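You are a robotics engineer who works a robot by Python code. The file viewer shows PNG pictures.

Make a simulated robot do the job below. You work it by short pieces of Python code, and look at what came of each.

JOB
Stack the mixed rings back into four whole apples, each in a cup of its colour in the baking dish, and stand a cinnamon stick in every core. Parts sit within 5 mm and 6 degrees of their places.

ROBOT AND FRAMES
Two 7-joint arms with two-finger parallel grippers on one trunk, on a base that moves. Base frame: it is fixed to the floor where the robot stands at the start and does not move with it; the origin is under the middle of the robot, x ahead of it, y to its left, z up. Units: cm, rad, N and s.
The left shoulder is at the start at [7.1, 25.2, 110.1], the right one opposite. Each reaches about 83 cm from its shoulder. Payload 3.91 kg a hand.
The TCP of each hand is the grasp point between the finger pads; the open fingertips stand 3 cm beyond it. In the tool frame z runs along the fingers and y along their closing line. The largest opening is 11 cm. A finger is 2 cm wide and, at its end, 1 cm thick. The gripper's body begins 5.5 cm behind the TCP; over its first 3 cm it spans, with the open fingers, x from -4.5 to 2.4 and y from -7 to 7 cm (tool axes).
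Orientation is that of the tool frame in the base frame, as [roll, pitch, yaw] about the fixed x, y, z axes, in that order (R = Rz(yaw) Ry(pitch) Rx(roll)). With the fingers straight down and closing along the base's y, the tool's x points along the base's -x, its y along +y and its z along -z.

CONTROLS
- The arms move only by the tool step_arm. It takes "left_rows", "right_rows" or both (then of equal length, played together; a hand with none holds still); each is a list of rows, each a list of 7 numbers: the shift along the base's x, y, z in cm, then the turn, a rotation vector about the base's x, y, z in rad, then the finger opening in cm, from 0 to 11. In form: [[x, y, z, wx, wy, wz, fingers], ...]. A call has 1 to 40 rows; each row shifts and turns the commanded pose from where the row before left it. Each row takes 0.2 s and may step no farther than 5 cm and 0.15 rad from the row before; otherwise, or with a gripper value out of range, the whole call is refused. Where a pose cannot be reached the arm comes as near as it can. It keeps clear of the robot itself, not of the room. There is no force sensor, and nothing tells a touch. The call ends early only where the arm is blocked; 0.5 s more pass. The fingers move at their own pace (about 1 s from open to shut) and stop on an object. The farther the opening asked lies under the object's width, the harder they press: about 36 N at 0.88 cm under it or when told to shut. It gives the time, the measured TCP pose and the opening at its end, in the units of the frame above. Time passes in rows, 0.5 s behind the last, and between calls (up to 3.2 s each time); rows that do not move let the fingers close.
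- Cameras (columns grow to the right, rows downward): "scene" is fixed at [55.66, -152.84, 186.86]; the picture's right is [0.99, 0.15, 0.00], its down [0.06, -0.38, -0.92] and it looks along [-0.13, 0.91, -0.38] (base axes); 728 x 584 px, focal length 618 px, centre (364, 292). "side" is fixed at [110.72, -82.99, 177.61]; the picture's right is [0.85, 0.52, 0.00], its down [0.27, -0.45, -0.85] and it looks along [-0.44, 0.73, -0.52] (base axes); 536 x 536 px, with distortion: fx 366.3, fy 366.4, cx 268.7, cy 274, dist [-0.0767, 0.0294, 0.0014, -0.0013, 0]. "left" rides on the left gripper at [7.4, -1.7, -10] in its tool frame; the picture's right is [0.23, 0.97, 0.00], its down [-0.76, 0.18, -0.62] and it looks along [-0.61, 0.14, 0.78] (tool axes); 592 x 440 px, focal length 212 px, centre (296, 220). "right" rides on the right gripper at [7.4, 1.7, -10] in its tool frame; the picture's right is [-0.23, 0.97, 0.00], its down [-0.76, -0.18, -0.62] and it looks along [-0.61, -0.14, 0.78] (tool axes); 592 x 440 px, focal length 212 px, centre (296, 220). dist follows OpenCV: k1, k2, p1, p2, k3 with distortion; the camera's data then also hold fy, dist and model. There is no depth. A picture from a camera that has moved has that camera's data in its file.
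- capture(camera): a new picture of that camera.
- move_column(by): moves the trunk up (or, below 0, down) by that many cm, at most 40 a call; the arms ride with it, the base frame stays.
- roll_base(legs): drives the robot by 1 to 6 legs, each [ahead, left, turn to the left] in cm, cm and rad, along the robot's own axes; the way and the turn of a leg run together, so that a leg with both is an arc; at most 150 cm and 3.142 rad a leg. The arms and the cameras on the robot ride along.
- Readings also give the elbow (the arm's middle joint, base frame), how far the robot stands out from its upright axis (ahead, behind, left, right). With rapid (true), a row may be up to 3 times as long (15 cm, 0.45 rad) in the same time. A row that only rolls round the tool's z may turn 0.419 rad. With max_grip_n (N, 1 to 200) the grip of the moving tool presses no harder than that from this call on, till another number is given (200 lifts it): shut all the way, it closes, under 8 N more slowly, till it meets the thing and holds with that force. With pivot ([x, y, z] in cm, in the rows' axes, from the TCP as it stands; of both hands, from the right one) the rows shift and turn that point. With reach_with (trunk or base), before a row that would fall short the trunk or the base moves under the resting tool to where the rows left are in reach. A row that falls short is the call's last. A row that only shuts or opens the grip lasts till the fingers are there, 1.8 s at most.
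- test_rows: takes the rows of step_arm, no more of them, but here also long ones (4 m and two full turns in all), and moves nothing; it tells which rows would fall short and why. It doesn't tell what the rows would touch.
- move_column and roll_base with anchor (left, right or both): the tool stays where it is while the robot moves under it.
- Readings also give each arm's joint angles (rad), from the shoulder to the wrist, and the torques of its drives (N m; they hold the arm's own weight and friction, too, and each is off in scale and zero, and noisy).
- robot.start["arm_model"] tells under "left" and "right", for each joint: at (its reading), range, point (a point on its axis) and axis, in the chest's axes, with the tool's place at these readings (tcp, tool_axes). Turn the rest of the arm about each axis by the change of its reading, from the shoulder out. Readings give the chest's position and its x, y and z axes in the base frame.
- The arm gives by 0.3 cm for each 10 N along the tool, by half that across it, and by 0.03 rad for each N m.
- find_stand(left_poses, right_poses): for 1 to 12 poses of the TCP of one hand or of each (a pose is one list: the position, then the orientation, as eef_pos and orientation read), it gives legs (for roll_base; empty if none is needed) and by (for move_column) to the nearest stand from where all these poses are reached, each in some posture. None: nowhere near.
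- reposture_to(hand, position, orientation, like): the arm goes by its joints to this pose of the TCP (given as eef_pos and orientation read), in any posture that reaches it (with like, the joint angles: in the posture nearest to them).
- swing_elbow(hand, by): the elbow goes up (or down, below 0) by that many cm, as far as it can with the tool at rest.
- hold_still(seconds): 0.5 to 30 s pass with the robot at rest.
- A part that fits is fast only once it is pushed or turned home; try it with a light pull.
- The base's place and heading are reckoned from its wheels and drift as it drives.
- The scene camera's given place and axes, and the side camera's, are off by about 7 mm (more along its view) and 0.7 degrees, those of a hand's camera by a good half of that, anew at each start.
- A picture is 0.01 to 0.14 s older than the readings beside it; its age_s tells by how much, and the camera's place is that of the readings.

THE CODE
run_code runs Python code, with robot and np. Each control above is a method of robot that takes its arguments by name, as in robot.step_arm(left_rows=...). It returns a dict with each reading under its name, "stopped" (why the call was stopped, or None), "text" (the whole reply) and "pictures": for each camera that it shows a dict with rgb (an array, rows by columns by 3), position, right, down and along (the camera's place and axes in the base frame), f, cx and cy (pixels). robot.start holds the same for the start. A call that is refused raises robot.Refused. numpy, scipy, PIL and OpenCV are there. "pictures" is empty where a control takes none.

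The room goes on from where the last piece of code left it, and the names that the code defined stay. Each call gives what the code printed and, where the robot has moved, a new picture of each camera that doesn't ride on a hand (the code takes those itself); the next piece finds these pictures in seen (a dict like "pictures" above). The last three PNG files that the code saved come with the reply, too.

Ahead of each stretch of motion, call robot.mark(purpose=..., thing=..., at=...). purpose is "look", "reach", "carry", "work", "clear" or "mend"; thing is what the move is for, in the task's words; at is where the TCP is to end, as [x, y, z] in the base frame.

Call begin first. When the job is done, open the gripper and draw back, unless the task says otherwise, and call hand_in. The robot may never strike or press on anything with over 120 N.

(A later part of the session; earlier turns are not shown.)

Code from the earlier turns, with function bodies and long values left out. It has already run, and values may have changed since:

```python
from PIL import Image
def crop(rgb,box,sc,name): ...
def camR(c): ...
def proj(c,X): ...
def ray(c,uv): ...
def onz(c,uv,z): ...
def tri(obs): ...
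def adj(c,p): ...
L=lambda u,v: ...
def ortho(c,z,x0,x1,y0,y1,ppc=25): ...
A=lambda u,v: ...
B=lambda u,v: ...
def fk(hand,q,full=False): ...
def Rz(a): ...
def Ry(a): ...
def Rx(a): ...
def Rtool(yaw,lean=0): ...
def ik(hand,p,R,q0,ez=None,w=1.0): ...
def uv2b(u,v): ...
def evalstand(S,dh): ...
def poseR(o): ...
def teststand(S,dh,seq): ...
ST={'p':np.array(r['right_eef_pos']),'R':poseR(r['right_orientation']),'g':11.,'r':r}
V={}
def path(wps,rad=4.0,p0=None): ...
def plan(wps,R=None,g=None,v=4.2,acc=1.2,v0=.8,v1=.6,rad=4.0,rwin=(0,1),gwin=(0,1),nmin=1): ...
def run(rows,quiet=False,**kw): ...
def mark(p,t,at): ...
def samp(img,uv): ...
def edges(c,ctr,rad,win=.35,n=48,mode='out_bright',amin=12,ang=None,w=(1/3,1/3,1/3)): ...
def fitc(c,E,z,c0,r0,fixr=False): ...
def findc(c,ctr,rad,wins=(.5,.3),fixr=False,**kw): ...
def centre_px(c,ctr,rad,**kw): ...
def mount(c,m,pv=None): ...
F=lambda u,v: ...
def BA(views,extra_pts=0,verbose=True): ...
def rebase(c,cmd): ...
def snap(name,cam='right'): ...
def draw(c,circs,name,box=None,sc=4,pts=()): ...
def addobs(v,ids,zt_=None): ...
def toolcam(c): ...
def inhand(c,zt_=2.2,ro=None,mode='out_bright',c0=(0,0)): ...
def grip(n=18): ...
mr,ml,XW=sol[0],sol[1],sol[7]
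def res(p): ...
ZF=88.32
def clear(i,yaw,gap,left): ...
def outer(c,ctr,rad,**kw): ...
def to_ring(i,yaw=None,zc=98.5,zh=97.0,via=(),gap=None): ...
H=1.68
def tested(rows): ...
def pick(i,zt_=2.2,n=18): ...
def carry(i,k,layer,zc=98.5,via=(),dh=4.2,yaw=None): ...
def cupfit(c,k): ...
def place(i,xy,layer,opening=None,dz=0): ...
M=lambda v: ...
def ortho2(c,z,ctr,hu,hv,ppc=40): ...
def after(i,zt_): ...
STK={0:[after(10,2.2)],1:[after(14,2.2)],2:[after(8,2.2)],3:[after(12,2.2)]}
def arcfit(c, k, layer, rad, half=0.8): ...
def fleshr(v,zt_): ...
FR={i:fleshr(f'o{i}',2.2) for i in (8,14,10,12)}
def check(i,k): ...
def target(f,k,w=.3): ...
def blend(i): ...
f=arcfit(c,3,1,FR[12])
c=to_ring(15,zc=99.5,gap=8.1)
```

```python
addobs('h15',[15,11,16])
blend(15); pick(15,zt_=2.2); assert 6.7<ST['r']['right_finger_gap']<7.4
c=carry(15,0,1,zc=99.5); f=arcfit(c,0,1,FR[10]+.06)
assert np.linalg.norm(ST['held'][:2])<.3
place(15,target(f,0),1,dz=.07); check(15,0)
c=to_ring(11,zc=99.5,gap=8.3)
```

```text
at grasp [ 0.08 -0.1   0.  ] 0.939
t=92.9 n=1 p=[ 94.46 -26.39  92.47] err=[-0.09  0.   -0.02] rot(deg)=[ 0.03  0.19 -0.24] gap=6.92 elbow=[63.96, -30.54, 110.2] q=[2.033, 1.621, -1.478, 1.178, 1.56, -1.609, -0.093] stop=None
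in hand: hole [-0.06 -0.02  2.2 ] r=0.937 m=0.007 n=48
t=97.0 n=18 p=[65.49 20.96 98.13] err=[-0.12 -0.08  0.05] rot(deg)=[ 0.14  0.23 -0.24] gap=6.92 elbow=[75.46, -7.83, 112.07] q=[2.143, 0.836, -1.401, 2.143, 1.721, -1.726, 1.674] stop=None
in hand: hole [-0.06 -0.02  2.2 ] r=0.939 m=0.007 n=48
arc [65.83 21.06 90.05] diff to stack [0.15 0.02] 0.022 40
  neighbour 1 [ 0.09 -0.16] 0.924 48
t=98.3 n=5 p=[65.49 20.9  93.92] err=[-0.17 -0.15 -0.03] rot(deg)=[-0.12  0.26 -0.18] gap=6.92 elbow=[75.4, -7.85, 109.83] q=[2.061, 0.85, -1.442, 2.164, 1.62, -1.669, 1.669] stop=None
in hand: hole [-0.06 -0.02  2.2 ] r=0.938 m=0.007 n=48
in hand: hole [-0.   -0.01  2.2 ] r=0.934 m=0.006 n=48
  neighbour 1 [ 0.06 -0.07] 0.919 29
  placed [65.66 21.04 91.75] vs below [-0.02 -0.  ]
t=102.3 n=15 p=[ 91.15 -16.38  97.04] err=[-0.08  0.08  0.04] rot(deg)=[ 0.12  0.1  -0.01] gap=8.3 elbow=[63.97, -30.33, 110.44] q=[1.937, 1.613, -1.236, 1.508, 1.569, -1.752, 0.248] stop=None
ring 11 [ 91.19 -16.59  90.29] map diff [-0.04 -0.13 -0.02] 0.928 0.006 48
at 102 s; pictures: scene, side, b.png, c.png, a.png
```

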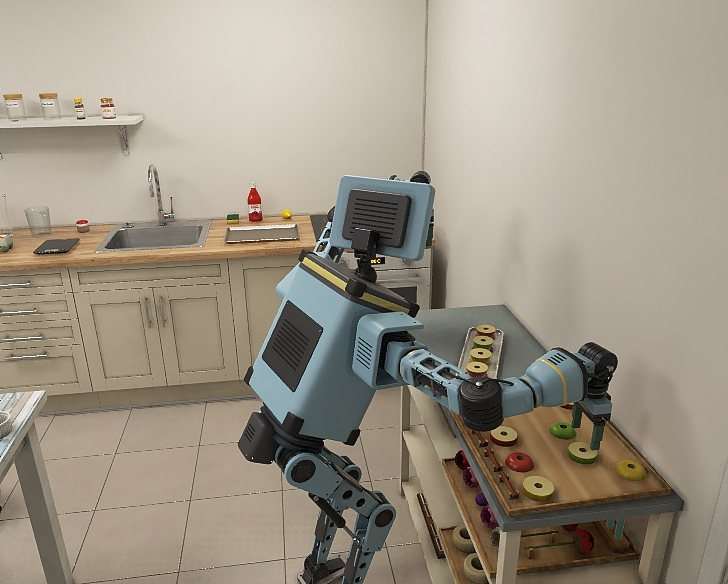

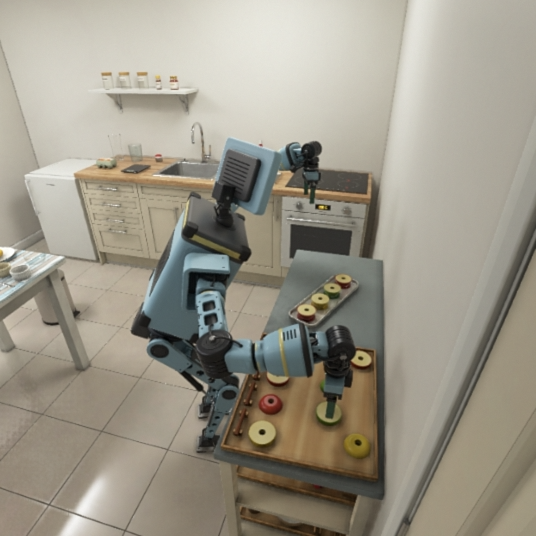

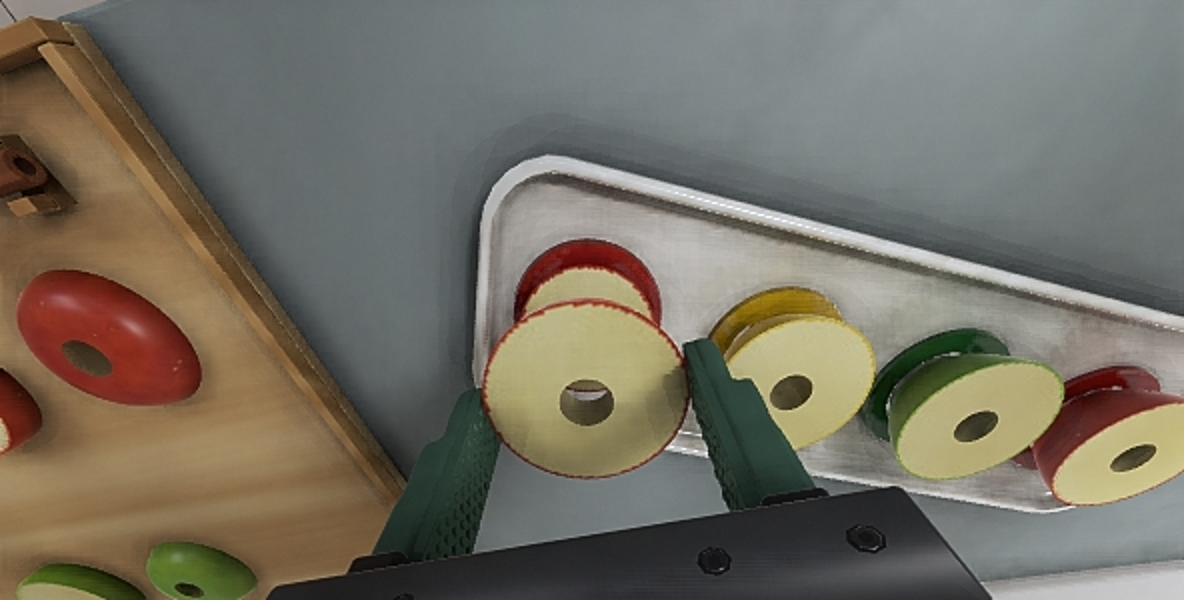

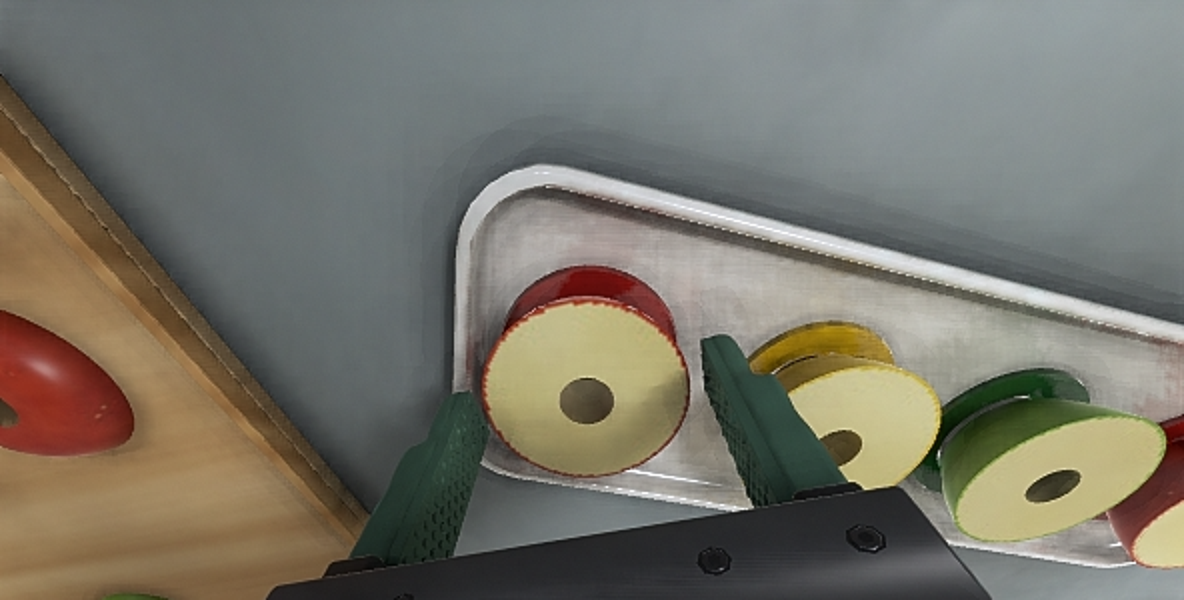

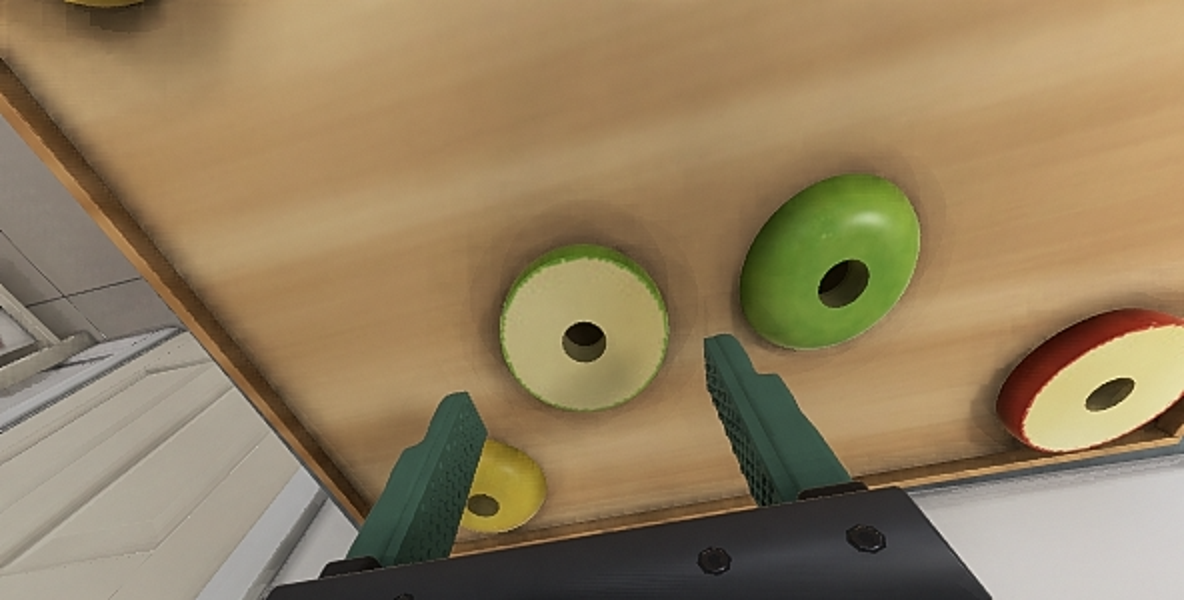

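```python
addobs('h11',[11,7,4])
def fleshr(v,zt_,r0):
    tc=toolcam(V[v]); f=findc(tc,[0,0,zt_],.93); E=edges(tc,f['c'],r0,.25,mode='in_bright',w=(0,.5,.5),ang=np.linspace(-1.,1.,60),amin=4)
    return np.median(np.linalg.norm(onz(tc,E,zt_)[:,:2]-f['c'][:2],axis=1))
FR.update({i:fleshr(f'o{i}',z_,3.45) for i,z_ in ((2,2.52),(3,2.),(6,2.),(15,2.2))}); print(FR)
def arcfit(c,k,layer,rad,half=.7):
    ya=np.arctan2(ST['R'][1,0],ST['R'][0,0]); z=ZF+.05+H*layer; c0=STK[k][-1]
    f=findc(c,[*c0[:2],z],rad,mode='in_bright',w=(0,.5,.5),wins=(.3,.2),ang=ya+np.linspace(-half,half,40),fixr=True,amin=4)
    if f: print('arc',f['c'],'diff to stack',f['c'][:2]-c0[:2],round(f['m'],3),f['n'])
    for j in range(4):
        if abs(j-k)==1:
            g=findc(c,[*STK[j][-1][:2],ZF+.05+H*len(STK[j])],.93,mode='any' if len(STK[j])==4 else 'out_bright',amin=6)
            if g: print('  neighbour',j,g['c'][:2]-STK[j][-1][:2],round(g['r'],3),g['n'])
    return f
blend(11); pick(11,zt_=1.85); assert 6.8<ST['r']['right_finger_gap']<7.5
c=carry(11,2,2,zc=100); f=arcfit(c,2,2,FR[2])
```

```text
{8: np.float64(3.0310275442431096), 14: np.float64(3.049234744377873), 10: np.float64(2.9247663088081546), 12: np.float64(2.909593557549841), 2: np.float64(3.5192407455993298), 3: np.float64(3.569476176903989), 6: np.float64(3.413287696821395), 15: np.float64(3.4158360565723624)}
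at grasp [ 0.09 -0.02  0.  ] 0.935
t=104.7 n=1 p=[ 91.18 -16.58  92.14] err=[-0.03 -0.05 -0.  ] rot(deg)=[ 0.12  0.1  -0.01] gap=7.14 elbow=[63.88, -30.83, 110.32] q=[1.848, 1.635, -1.306, 1.531, 1.588, -1.595, 0.25] stop=None
in hand: hole [-0.1  -0.01  1.85] r=0.931 m=0.005 n=48
t=108.9 n=19 p=[68.09 39.98 99.38] err=[ 0.03 -0.04 -0.03] rot(deg)=[ 0.12  0.1  -0.01] gap=7.13 elbow=[71.78, 9.8, 112.58] q=[2.149, 0.291, -1.41, 1.4, 1.6, -1.754, 1.466] stop=None
in hand: hole [-0.1  -0.01  1.85] r=0.933 m=0.008 n=48
arc [68.07 40.16 91.73] diff to stack [-0.05 -0.02] 0.021 39
  neighbour 1 [ 0.05 -0.1 ] 0.938 48
  neighbour 3 [-0.02 -0.11] 0.93 48
at 109 s; pictures: scene, side, b.png
```

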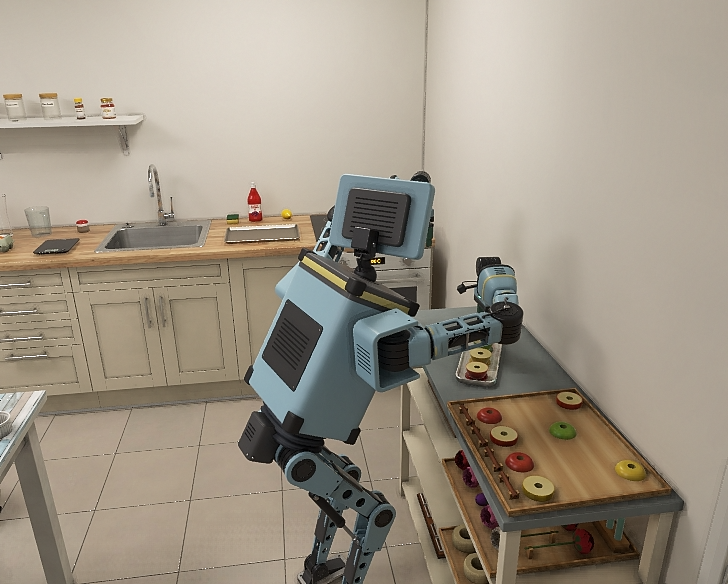

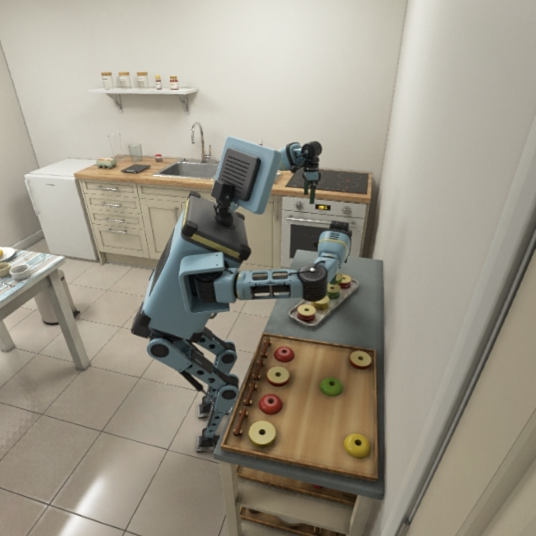

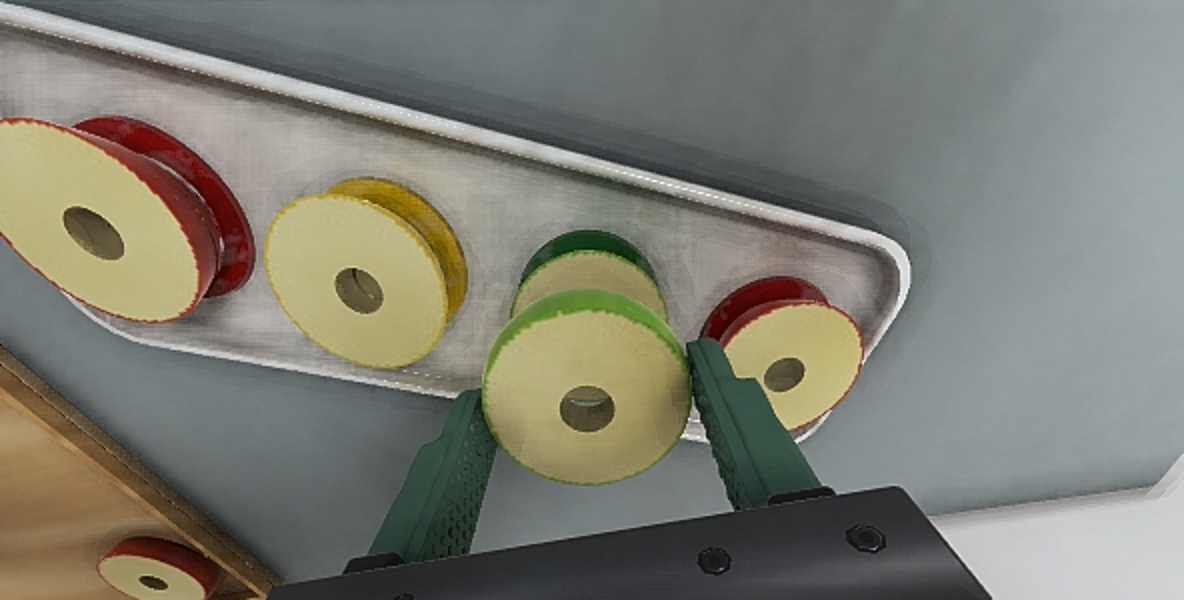

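```python
place(11,target(f,2),2,dz=.07); check(11,2)
c=to_ring(13,zc=101,gap=8.15,via=[[*uv2b(72,-25),101]])
Image.fromarray(ortho2(c,89.62,ST['ring'],10,10)).save('b.png')
```

```text
t=110.3 n=5 p=[67.93 40.11 95.19] err=[-0.07 -0.04 -0.09] rot(deg)=[ 0.01  0.07 -0.01] gap=7.13 elbow=[72.01, 9.59, 110.35] q=[2.08, 0.298, -1.436, 1.421, 1.546, -1.698, 1.471] stop=None
in hand: hole [-0.1  -0.01  1.85] r=0.932 m=0.007 n=48
in hand: hole [-0.09 -0.01  1.85] r=0.934 m=0.006 n=48
  neighbour 1 [ 0.06 -0.13] 0.943 48
  neighbour 3 [-0.02 -0.09] 0.93 26
  placed [68.09 40.18 93.43] vs below [-0.03 -0.01]
t=115.7 n=22 p=[ 78.48 -31.84  96.98] err=[-0.16 -0.1  -0.02] rot(deg)=[ 0.12  0.1  -0.01] gap=8.16 elbow=[48.55, -37.8, 112.93] q=[1.937, 2.15, -1.33, 1.754, 1.679, -1.665, -0.03] stop=None
ring 13 [ 78.65 -31.75  90.29] map diff [ 0.   -0.02  0.  ] 0.929 0.007 48
at 116 s; pictures: scene, side, c.png, a.png, b.png
```

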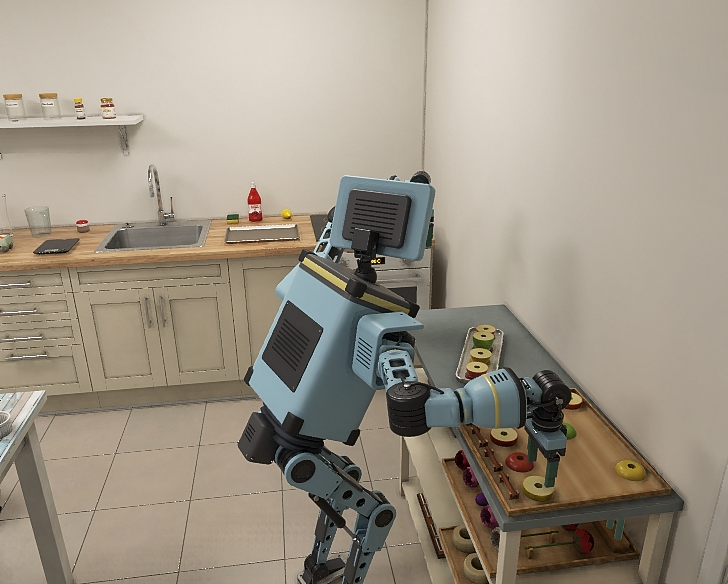

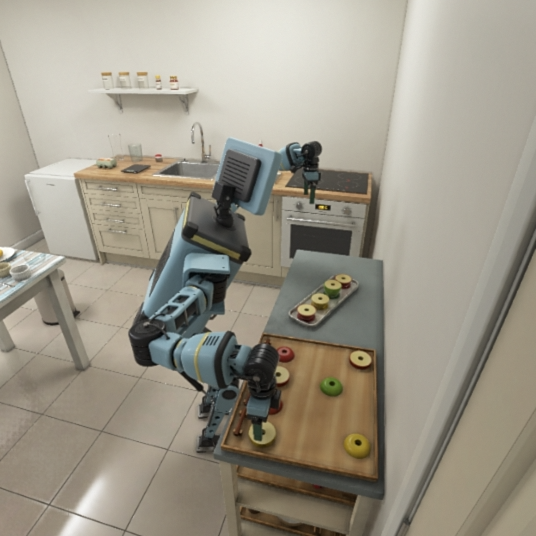

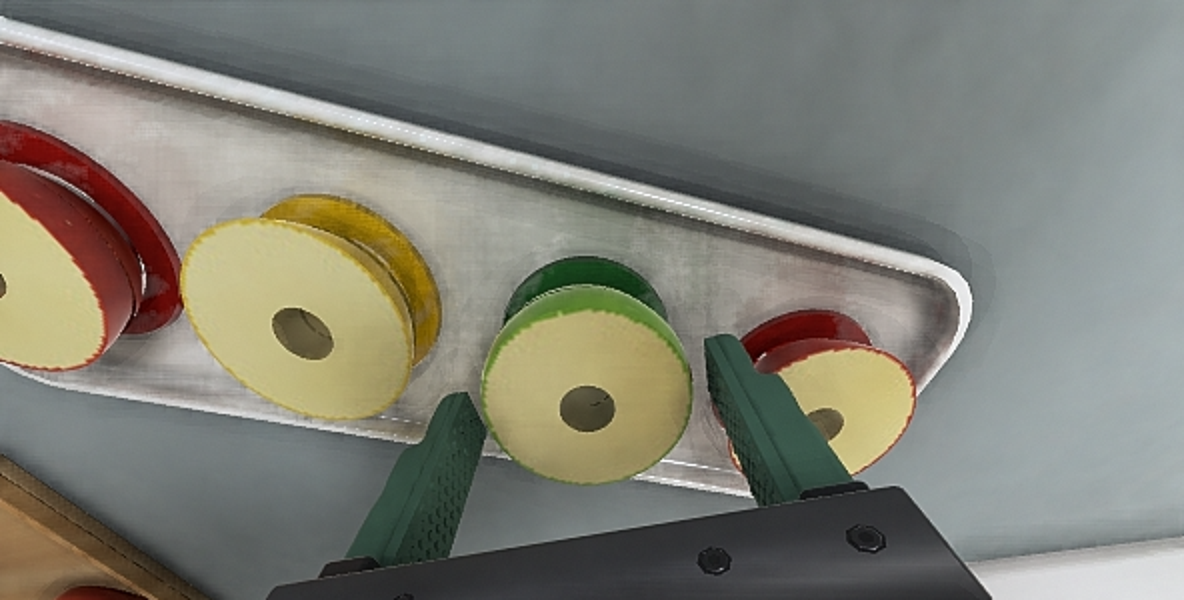

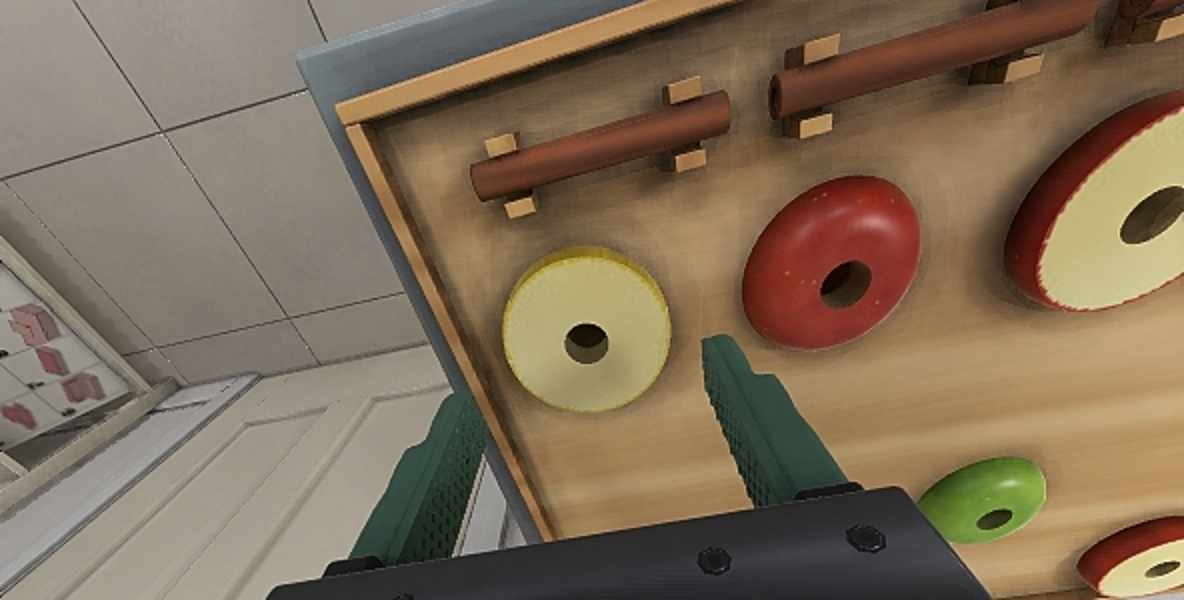

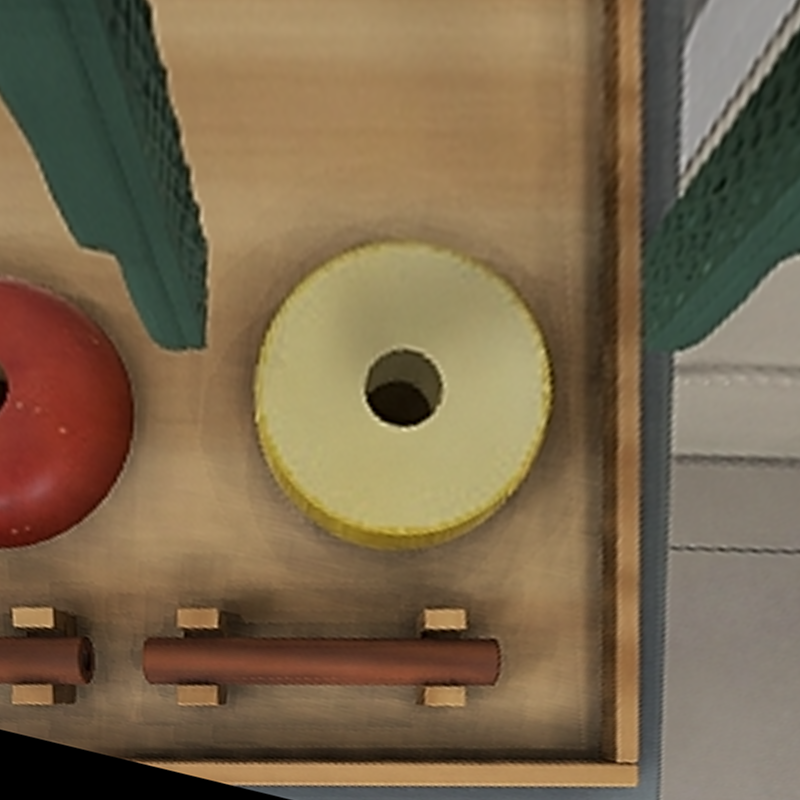

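```python
addobs('h13',[13,9,7])
blend(13); pick(13,zt_=1.85); assert 6.8<ST['r']['right_finger_gap']<7.5
c=carry(13,1,2,zc=100,via=[[*uv2b(70,-25),100.5]]); f=arcfit(c,1,2,FR[3])
assert np.linalg.norm(ST['held'][:2])<.3
place(13,target(f,1),2,dz=.07); check(13,1)
c=to_ring(4,zc=101,gap=8.15)
Image.fromarray(ortho2(c,89.62,ST['ring'],8,10)).save('b.png')
```

```text
at grasp [ 0.   -0.06  0.  ] 0.93
t=118.1 n=1 p=[ 78.57 -31.76  92.14] err=[-0.08 -0.01 -0.  ] rot(deg)=[ 0.12  0.1  -0.01] gap=7.17 elbow=[48.41, -37.97, 112.08] q=[1.95, 2.154, -1.471, 1.775, 1.649, -1.534, -0.026] stop=None
in hand: hole [0.03 0.   1.85] r=0.928 m=0.008 n=48
t=122.6 n=20 p=[66.78 30.53 99.43] err=[-0.06 -0.04  0.02] rot(deg)=[ 0.23  0.14 -0.12] gap=7.16 elbow=[74.55, 1.25, 111.99] q=[2.15, 0.565, -1.386, 1.81, 1.672, -1.765, 1.611] stop=None
in hand: hole [0.02 0.   1.85] r=0.929 m=0.007 n=48
arc [66.97 30.57 91.73] diff to stack [0.02 0.01] 0.021 38
  neighbour 0 [-0.09  0.02] 0.934 48
  neighbour 2 [-0.07 -0.03] 0.928 48
t=124.1 n=5 p=[66.89 30.58 95.22] err=[-0.1   0.03 -0.06] rot(deg)=[ 0.12  0.1  -0.01] gap=7.16 elbow=[74.87, 1.07, 109.73] q=[2.077, 0.578, -1.419, 1.834, 1.599, -1.709, 1.609] stop=None
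in hand: hole [0.02 0.   1.85] r=0.928 m=0.007 n=48
in hand: hole [0.02 0.   1.85] r=0.932 m=0.008 n=48
  neighbour 0 [ 0.03 -0.  ] 0.94 48
  neighbour 2 [-0.02 -0.02] 0.921 30
  placed [66.96 30.55 93.43] vs below [ 0.02 -0.01]
t=127.4 n=12 p=[91.79  8.24 96.87] err=[ 0.03 -0.1  -0.13] rot(deg)=[ 0.27  0.03 -0.01] gap=8.16 elbow=[73.59, -16.16, 110.49] q=[2.089, 1.096, -1.381, 1.452, 1.552, -1.754, 0.703] stop=None
ring 4 [91.73  8.4  90.29] map diff [-0.03  0.07 -0.  ] 0.932 0.008 48
at 127 s; pictures: scene, side, c.png, a.png, b.png
```

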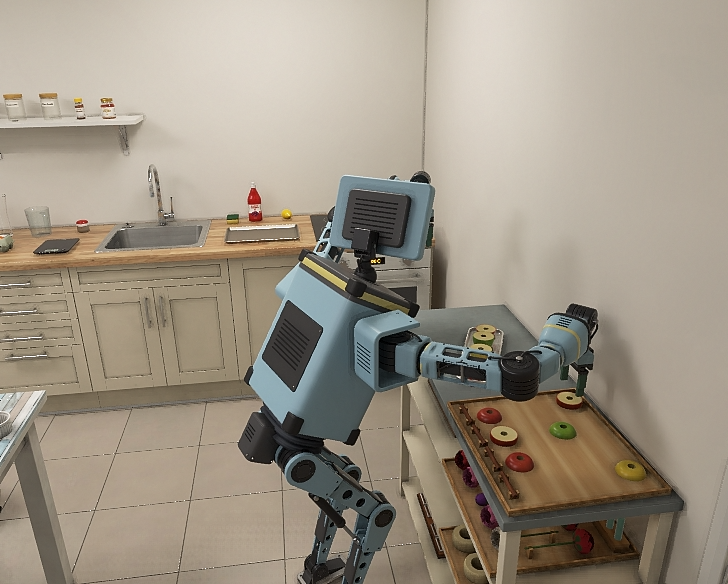

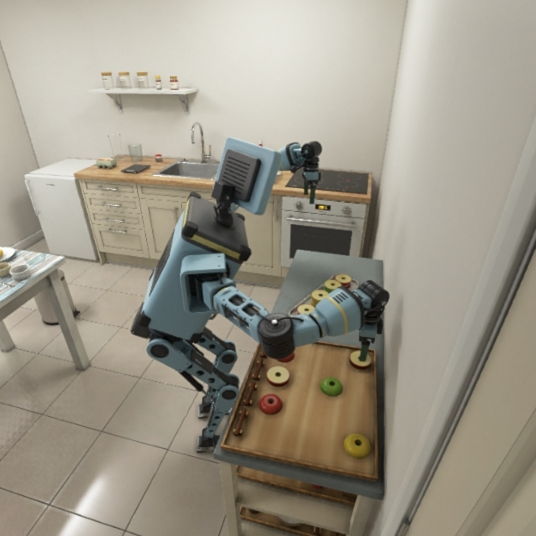

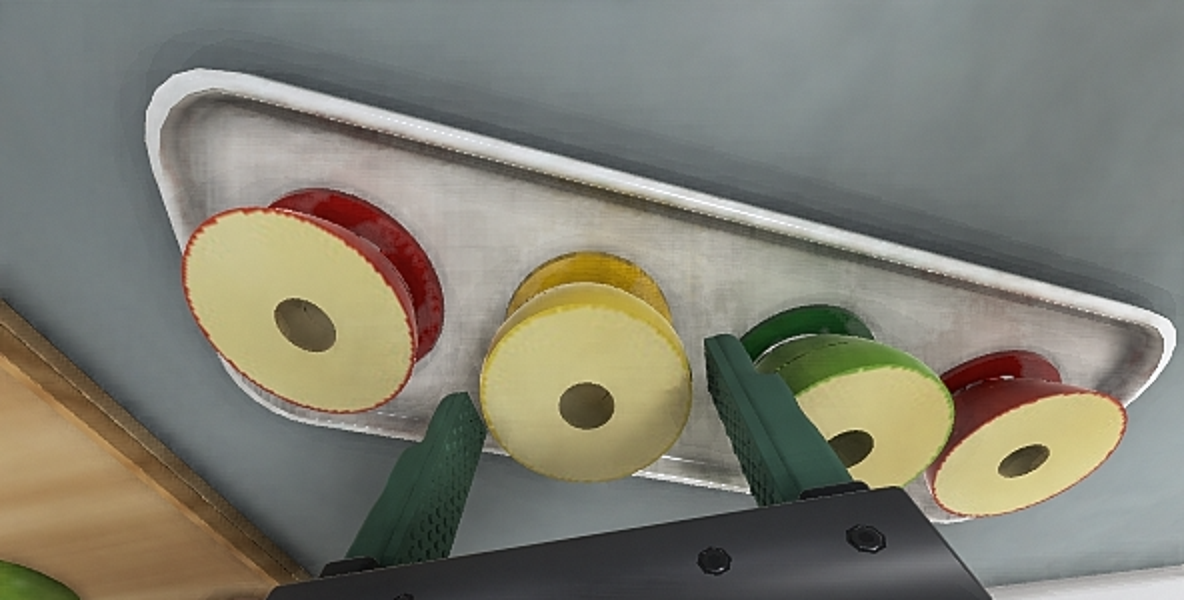

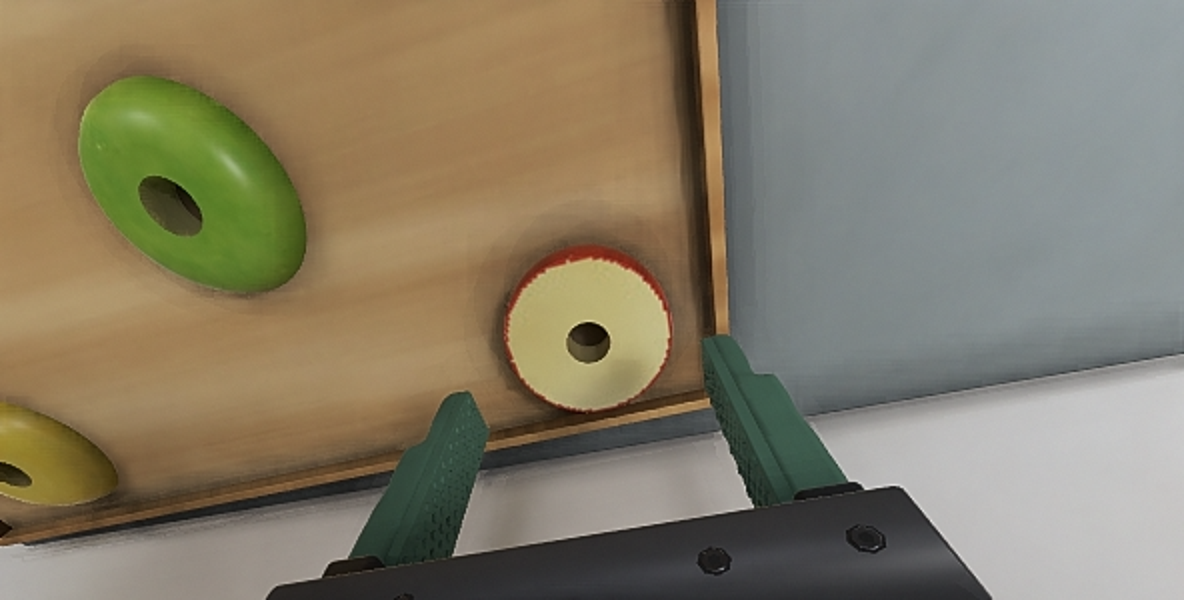

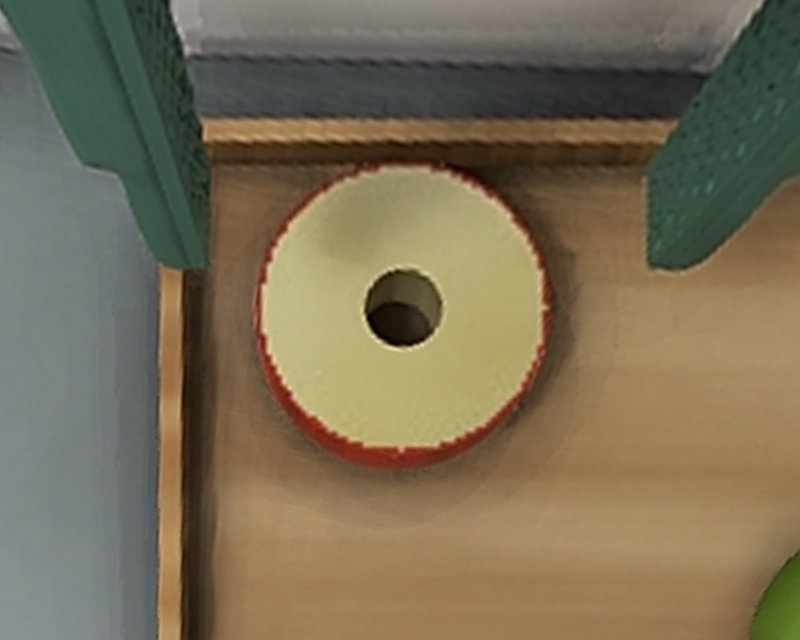

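```python
addobs('h4',[4,7])
blend(4); pick(4,zt_=1.85); assert 6.8<ST['r']['right_finger_gap']<7.5
c=carry(4,3,2,zc=100.5); f=arcfit(c,3,2,FR[6]+.05)
assert np.linalg.norm(ST['held'][:2])<.3
place(4,target(f,3,.2),2,dz=.07); check(4,3)
c=to_ring(5,zc=101,gap=8.3,via=[[*uv2b(70,-15),101]])
```

```text
at grasp [0.08 0.03 0.  ] 0.935
t=129.6 n=1 p=[91.67  8.25 92.15] err=[-0.07 -0.12  0.01] rot(deg)=[ 0.27  0.03 -0.01] gap=7.14 elbow=[73.43, -16.7, 108.54] q=[1.993, 1.11, -1.391, 1.475, 1.522, -1.653, 0.709] stop=None
in hand: hole [-0.08 -0.01  1.85] r=0.929 m=0.007 n=48
t=133.2 n=16 p=[69.25 49.5  99.52] err=[-0.04 -0.08  0.11] rot(deg)=[ 0.05 -0.04 -0.01] gap=7.13 elbow=[64.43, 19.37, 113.35] q=[2.176, -0.077, -1.395, 0.749, 1.504, -1.747, 1.178] stop=None
in hand: hole [-0.08 -0.01  1.85] r=0.931 m=0.009 n=48
arc [69.29 49.6  91.73] diff to stack [-0.04 -0.02] 0.033 37
  neighbour 2 [-0.04  0.1 ] 0.931 48
t=134.5 n=5 p=[69.37 49.64 95.29] err=[0.09 0.04 0.01] rot(deg)=[ 0.01  0.07 -0.01] gap=7.13 elbow=[64.84, 19.05, 111.16] q=[2.121, -0.054, -1.45, 0.792, 1.51, -1.676, 1.197] stop=None
in hand: hole [-0.08 -0.01  1.85] r=0.931 m=0.009 n=48
in hand: hole [-0.03  0.    1.85] r=0.927 m=0.008 n=48
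  neighbour 2 [-0.05  0.09] 0.936 48
  placed [69.31 49.61 93.43] vs below [-0.02 -0.01]
t=139.4 n=19 p=[ 71.92 -11.81  97.11] err=[-0.07  0.04  0.11] rot(deg)=[ 0.01  0.07 -0.01] gap=8.35 elbow=[54.34, -36.24, 109.98] q=[2.126, 1.965, -1.368, 2.321, 1.724, -1.749, 0.719] stop=None
ring 5 [ 72.07 -11.88  90.29] map diff [ 0.08 -0.04  0.  ] 0.936 0.008 48
at 139 s; pictures: scene, side, b.png, c.png, a.png
```

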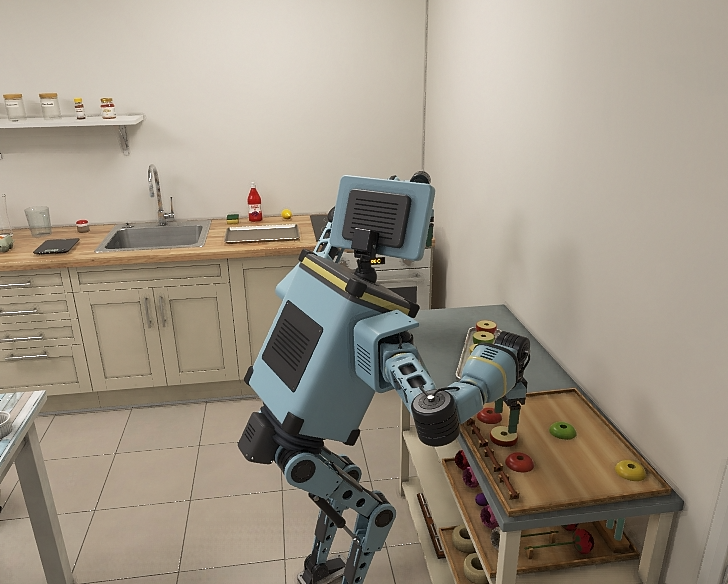

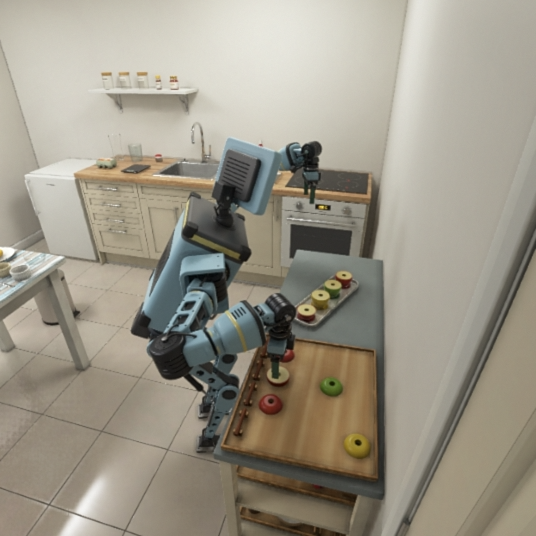

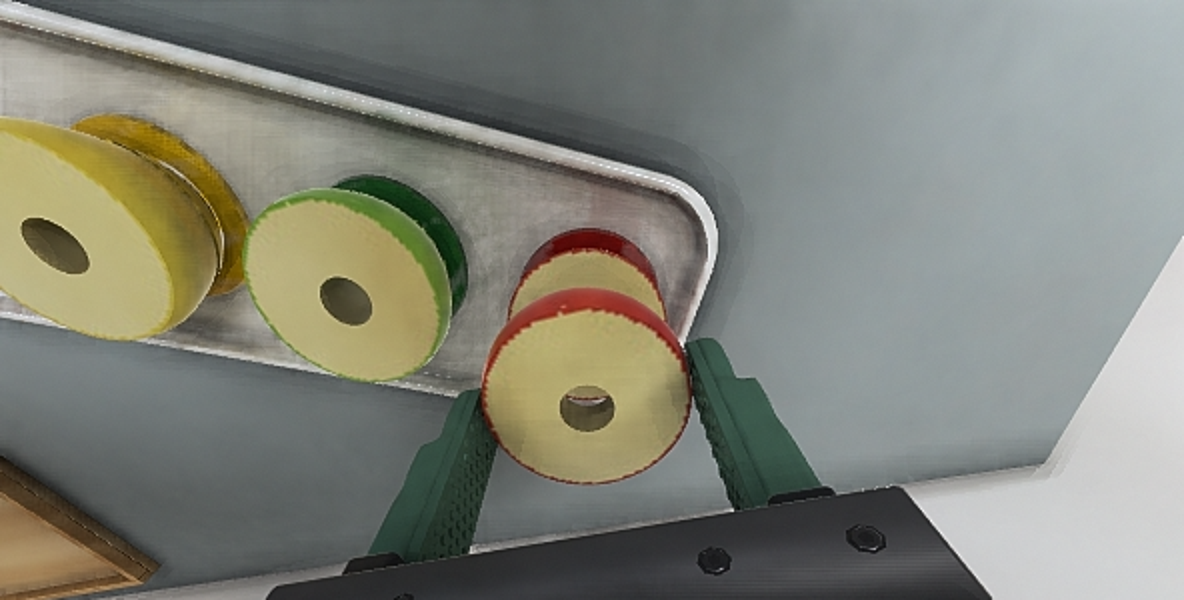

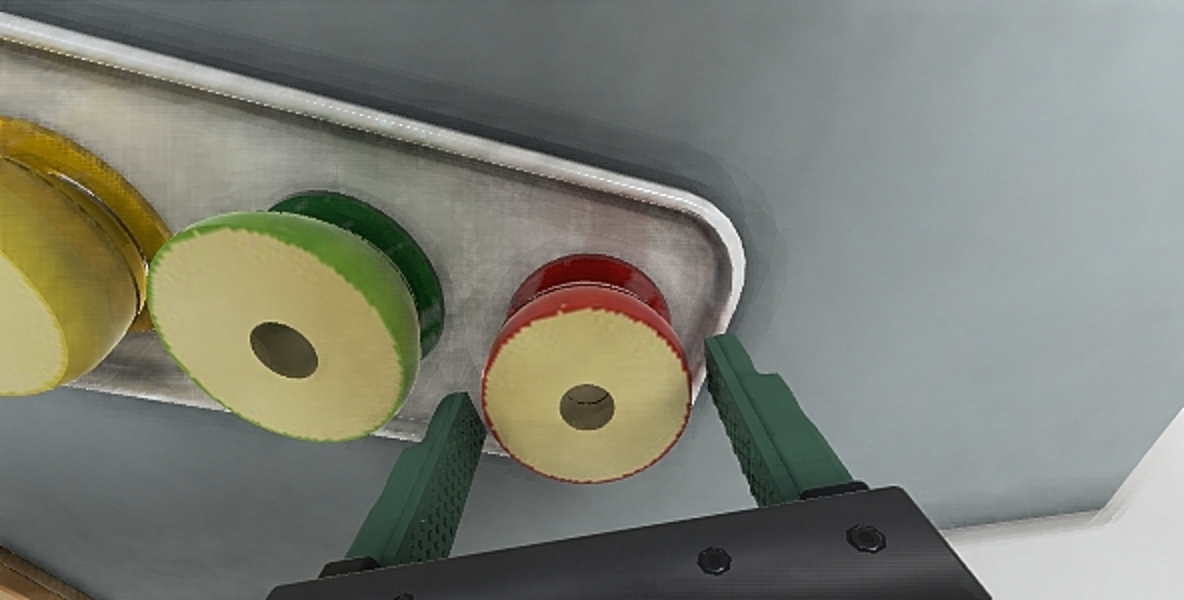

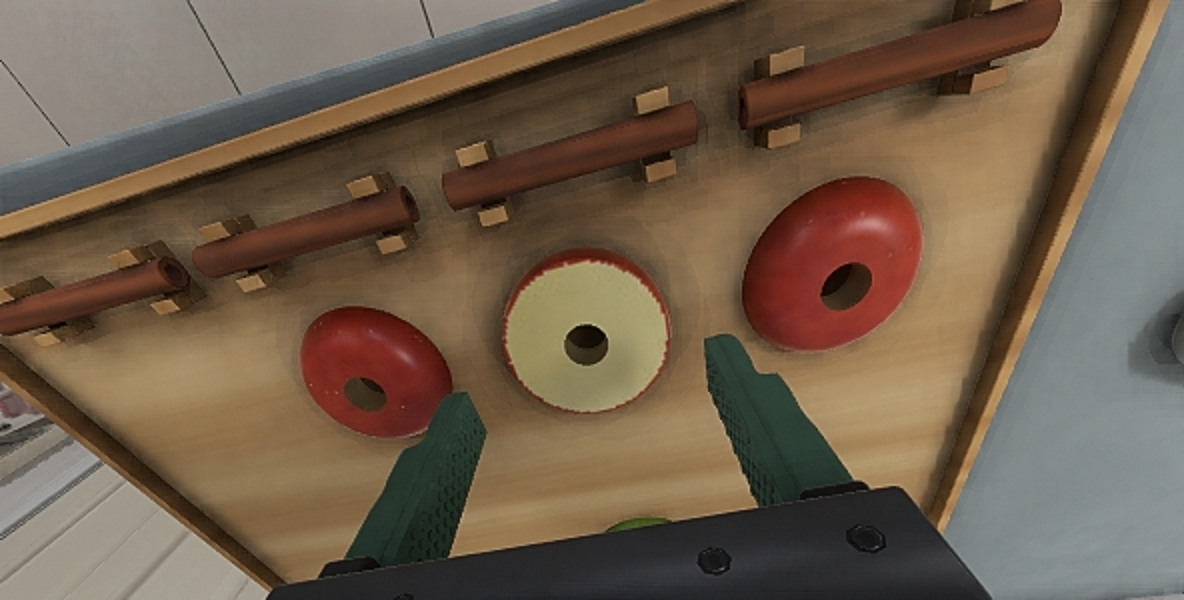

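```python
addobs('h5',[5,9,1])
blend(5); pick(5,zt_=1.85); assert 6.8<ST['r']['right_finger_gap']<7.5
c=carry(5,0,2,zc=100,via=[[*uv2b(68,-18),100.5]]); f=arcfit(c,0,2,FR[15]+.05)
assert np.linalg.norm(ST['held'][:2])<.3
place(5,target(f,0,.2),2,dz=.07); check(5,0)
c=to_ring(7,zc=101,gap=8.3)
```

```text
at grasp [-0.02  0.    0.  ] 0.934
t=141.6 n=1 p=[ 71.98 -11.94  92.06] err=[-0.05 -0.07 -0.08] rot(deg)=[-0.12  0.08 -0.01] gap=7.19 elbow=[53.76, -36.89, 110.08] q=[2.094, 1.984, -1.531, 2.339, 1.602, -1.604, 0.705] stop=None
in hand: hole [ 0.02 -0.01  1.85] r=0.929 m=0.006 n=48
t=144.6 n=13 p=[65.55 21.02 99.36] err=[-0.06 -0.02 -0.05] rot(deg)=[-0.12  0.08 -0.01] gap=7.18 elbow=[75.14, -7.49, 112.36] q=[2.129, 0.829, -1.36, 2.133, 1.73, -1.759, 1.674] stop=None
in hand: hole [ 0.02 -0.01  1.85] r=0.931 m=0.008 n=48
arc [65.63 20.94 91.73] diff to stack [-0.03 -0.1 ] 0.022 39
  neighbour 1 [-0.07 -0.15] 0.922 48
t=146.0 n=5 p=[65.61 21.01 95.32] err=[-0.07 -0.02  0.04] rot(deg)=[-0.12  0.08 -0.01] gap=7.18 elbow=[75.32, -7.81, 110.1] q=[2.049, 0.845, -1.4, 2.157, 1.632, -1.703, 1.667] stop=None
in hand: hole [ 0.01 -0.01  1.85] r=0.929 m=0.008 n=48
in hand: hole [0.06 0.01 1.85] r=0.925 m=0.006 n=48
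  neighbour 1 [-0.11 -0.13] 0.914 27
  placed [65.62 21.02 93.43] vs below [-0.04 -0.02]
t=149.5 n=13 p=[87.89 -6.61 97.07] err=[-0.02 -0.08  0.07] rot(deg)=[-0.16  0.19 -0.01] gap=8.35 elbow=[66.27, -27.99, 111.19] q=[1.909, 1.513, -1.243, 1.723, 1.588, -1.733, 0.56] stop=None
ring 7 [87.85 -6.51 90.29] map diff [-0.06  0.02 -0.  ] 0.925 0.007 47
at 149 s; pictures: scene, side, b.png, c.png, a.png
```

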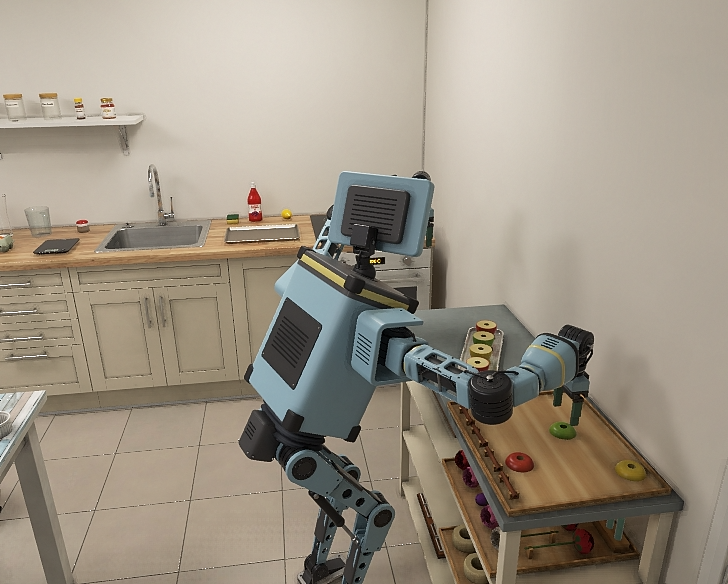

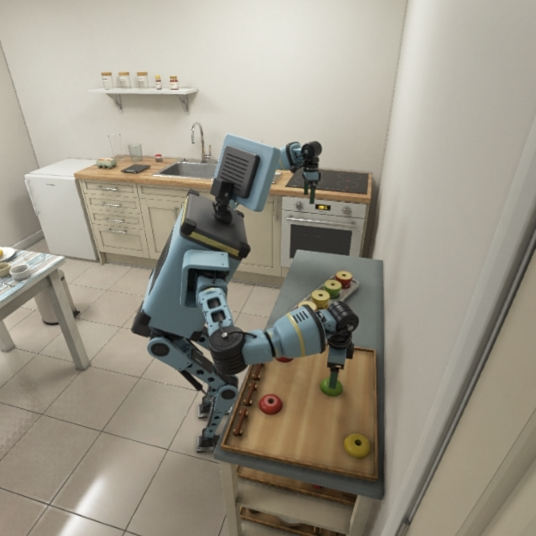

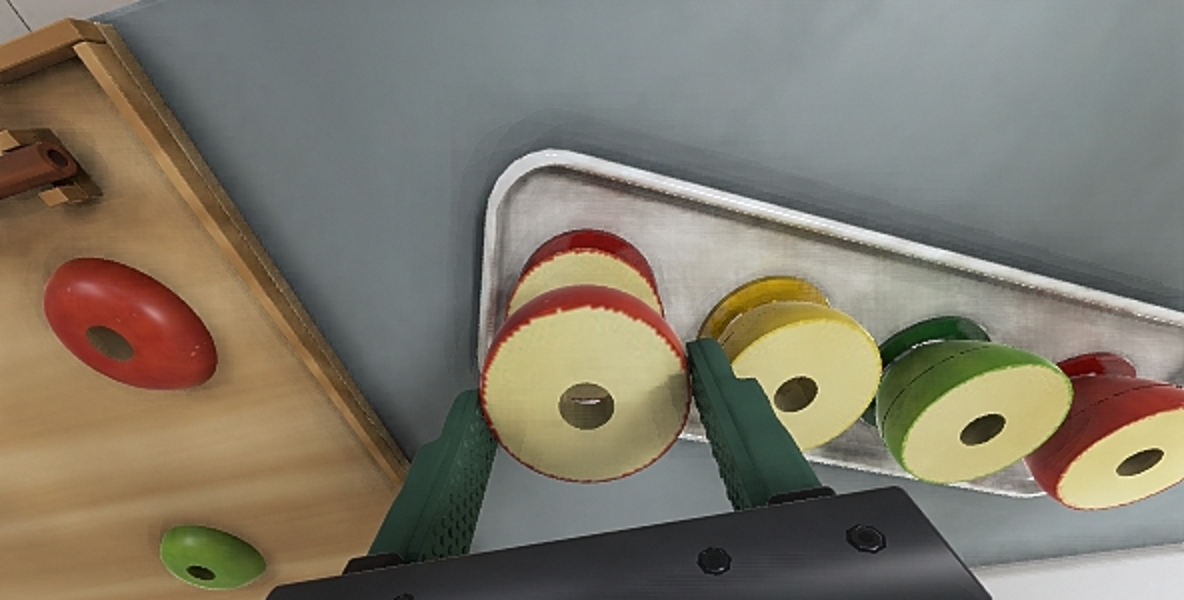

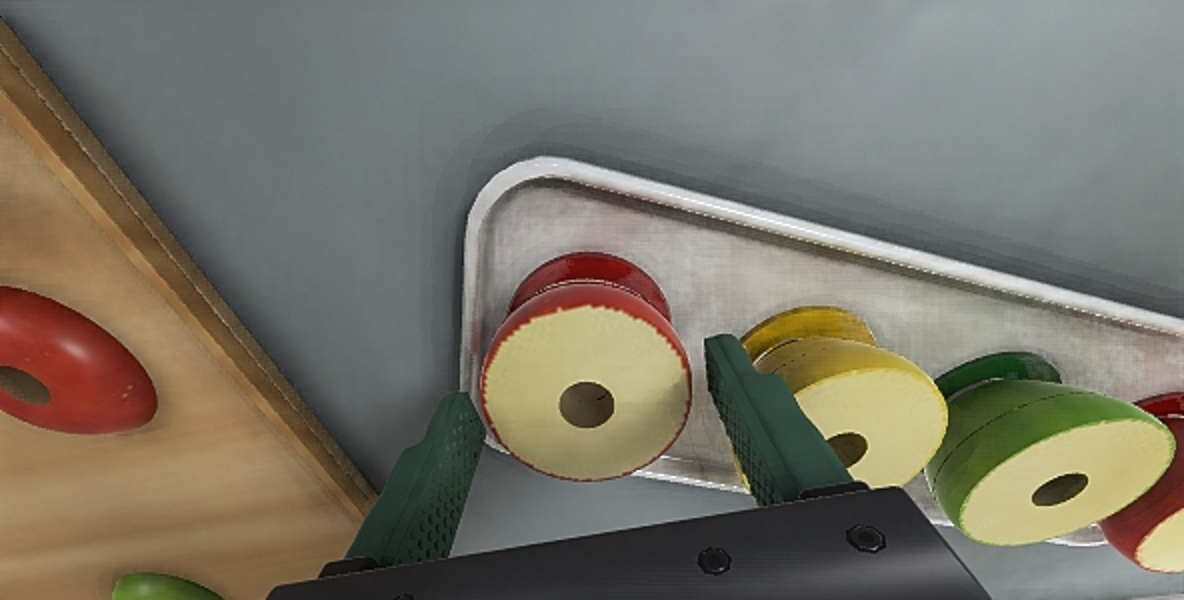

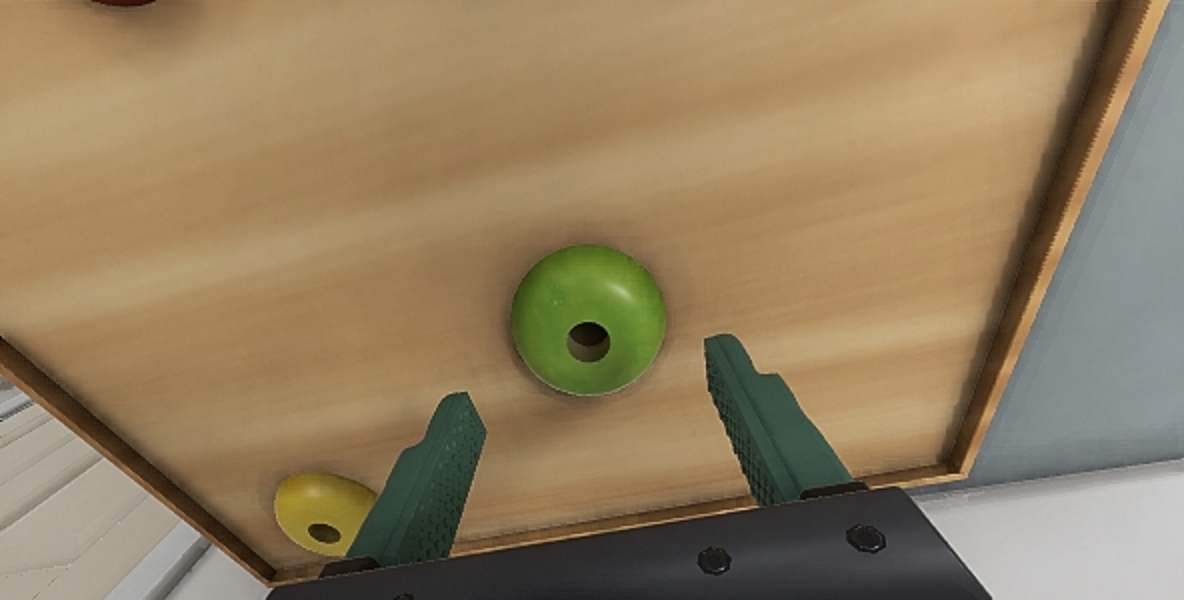

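```python
print(ST['r']['robot x, y, heading'],ST['r']['chest position'])
FR.update({i:fleshr(f'o{i}',1.85,3.4) for i in (11,13,4,5)}); print(FR)
blend(7); pick(7,zt_=1.45); print(ST['r']['right_finger_gap'])
crop(V['k7']['rgb'],(180,120,420,270),5,'a.png')
```

```text
[20.86, 9.73, 0.678] [24.84, 13.01, 112.01]
{8: np.float64(3.0310275442431096), 14: np.float64(3.049234744377873), 10: np.float64(2.9247663088081546), 12: np.float64(2.909593557549841), 2: np.float64(3.5192407455993298), 3: np.float64(3.569476176903989), 6: np.float64(3.413287696821395), 15: np.float64(3.4158360565723624), 11: np.float64(3.401487676964034), 13: np.float64(3.4076828638173566), 4: np.float64(3.3792233459615417), 5: np.float64(3.373149125021477)}
at grasp [-0.04  0.04  0.  ] 0.928
t=152.2 n=1 p=[87.96 -6.58 91.8 ] err=[ 0.08 -0.06  0.06] rot(deg)=[-0.12  0.08 -0.01] gap=6.9 elbow=[66.12, -28.65, 110.2] q=[1.854, 1.532, -1.306, 1.744, 1.567, -1.602, 0.56] stop=None
in hand: hole [0.02 0.   1.45] r=0.920 m=0.006 n=48
6.9
at 152 s; pictures: scene, side, a.png
```

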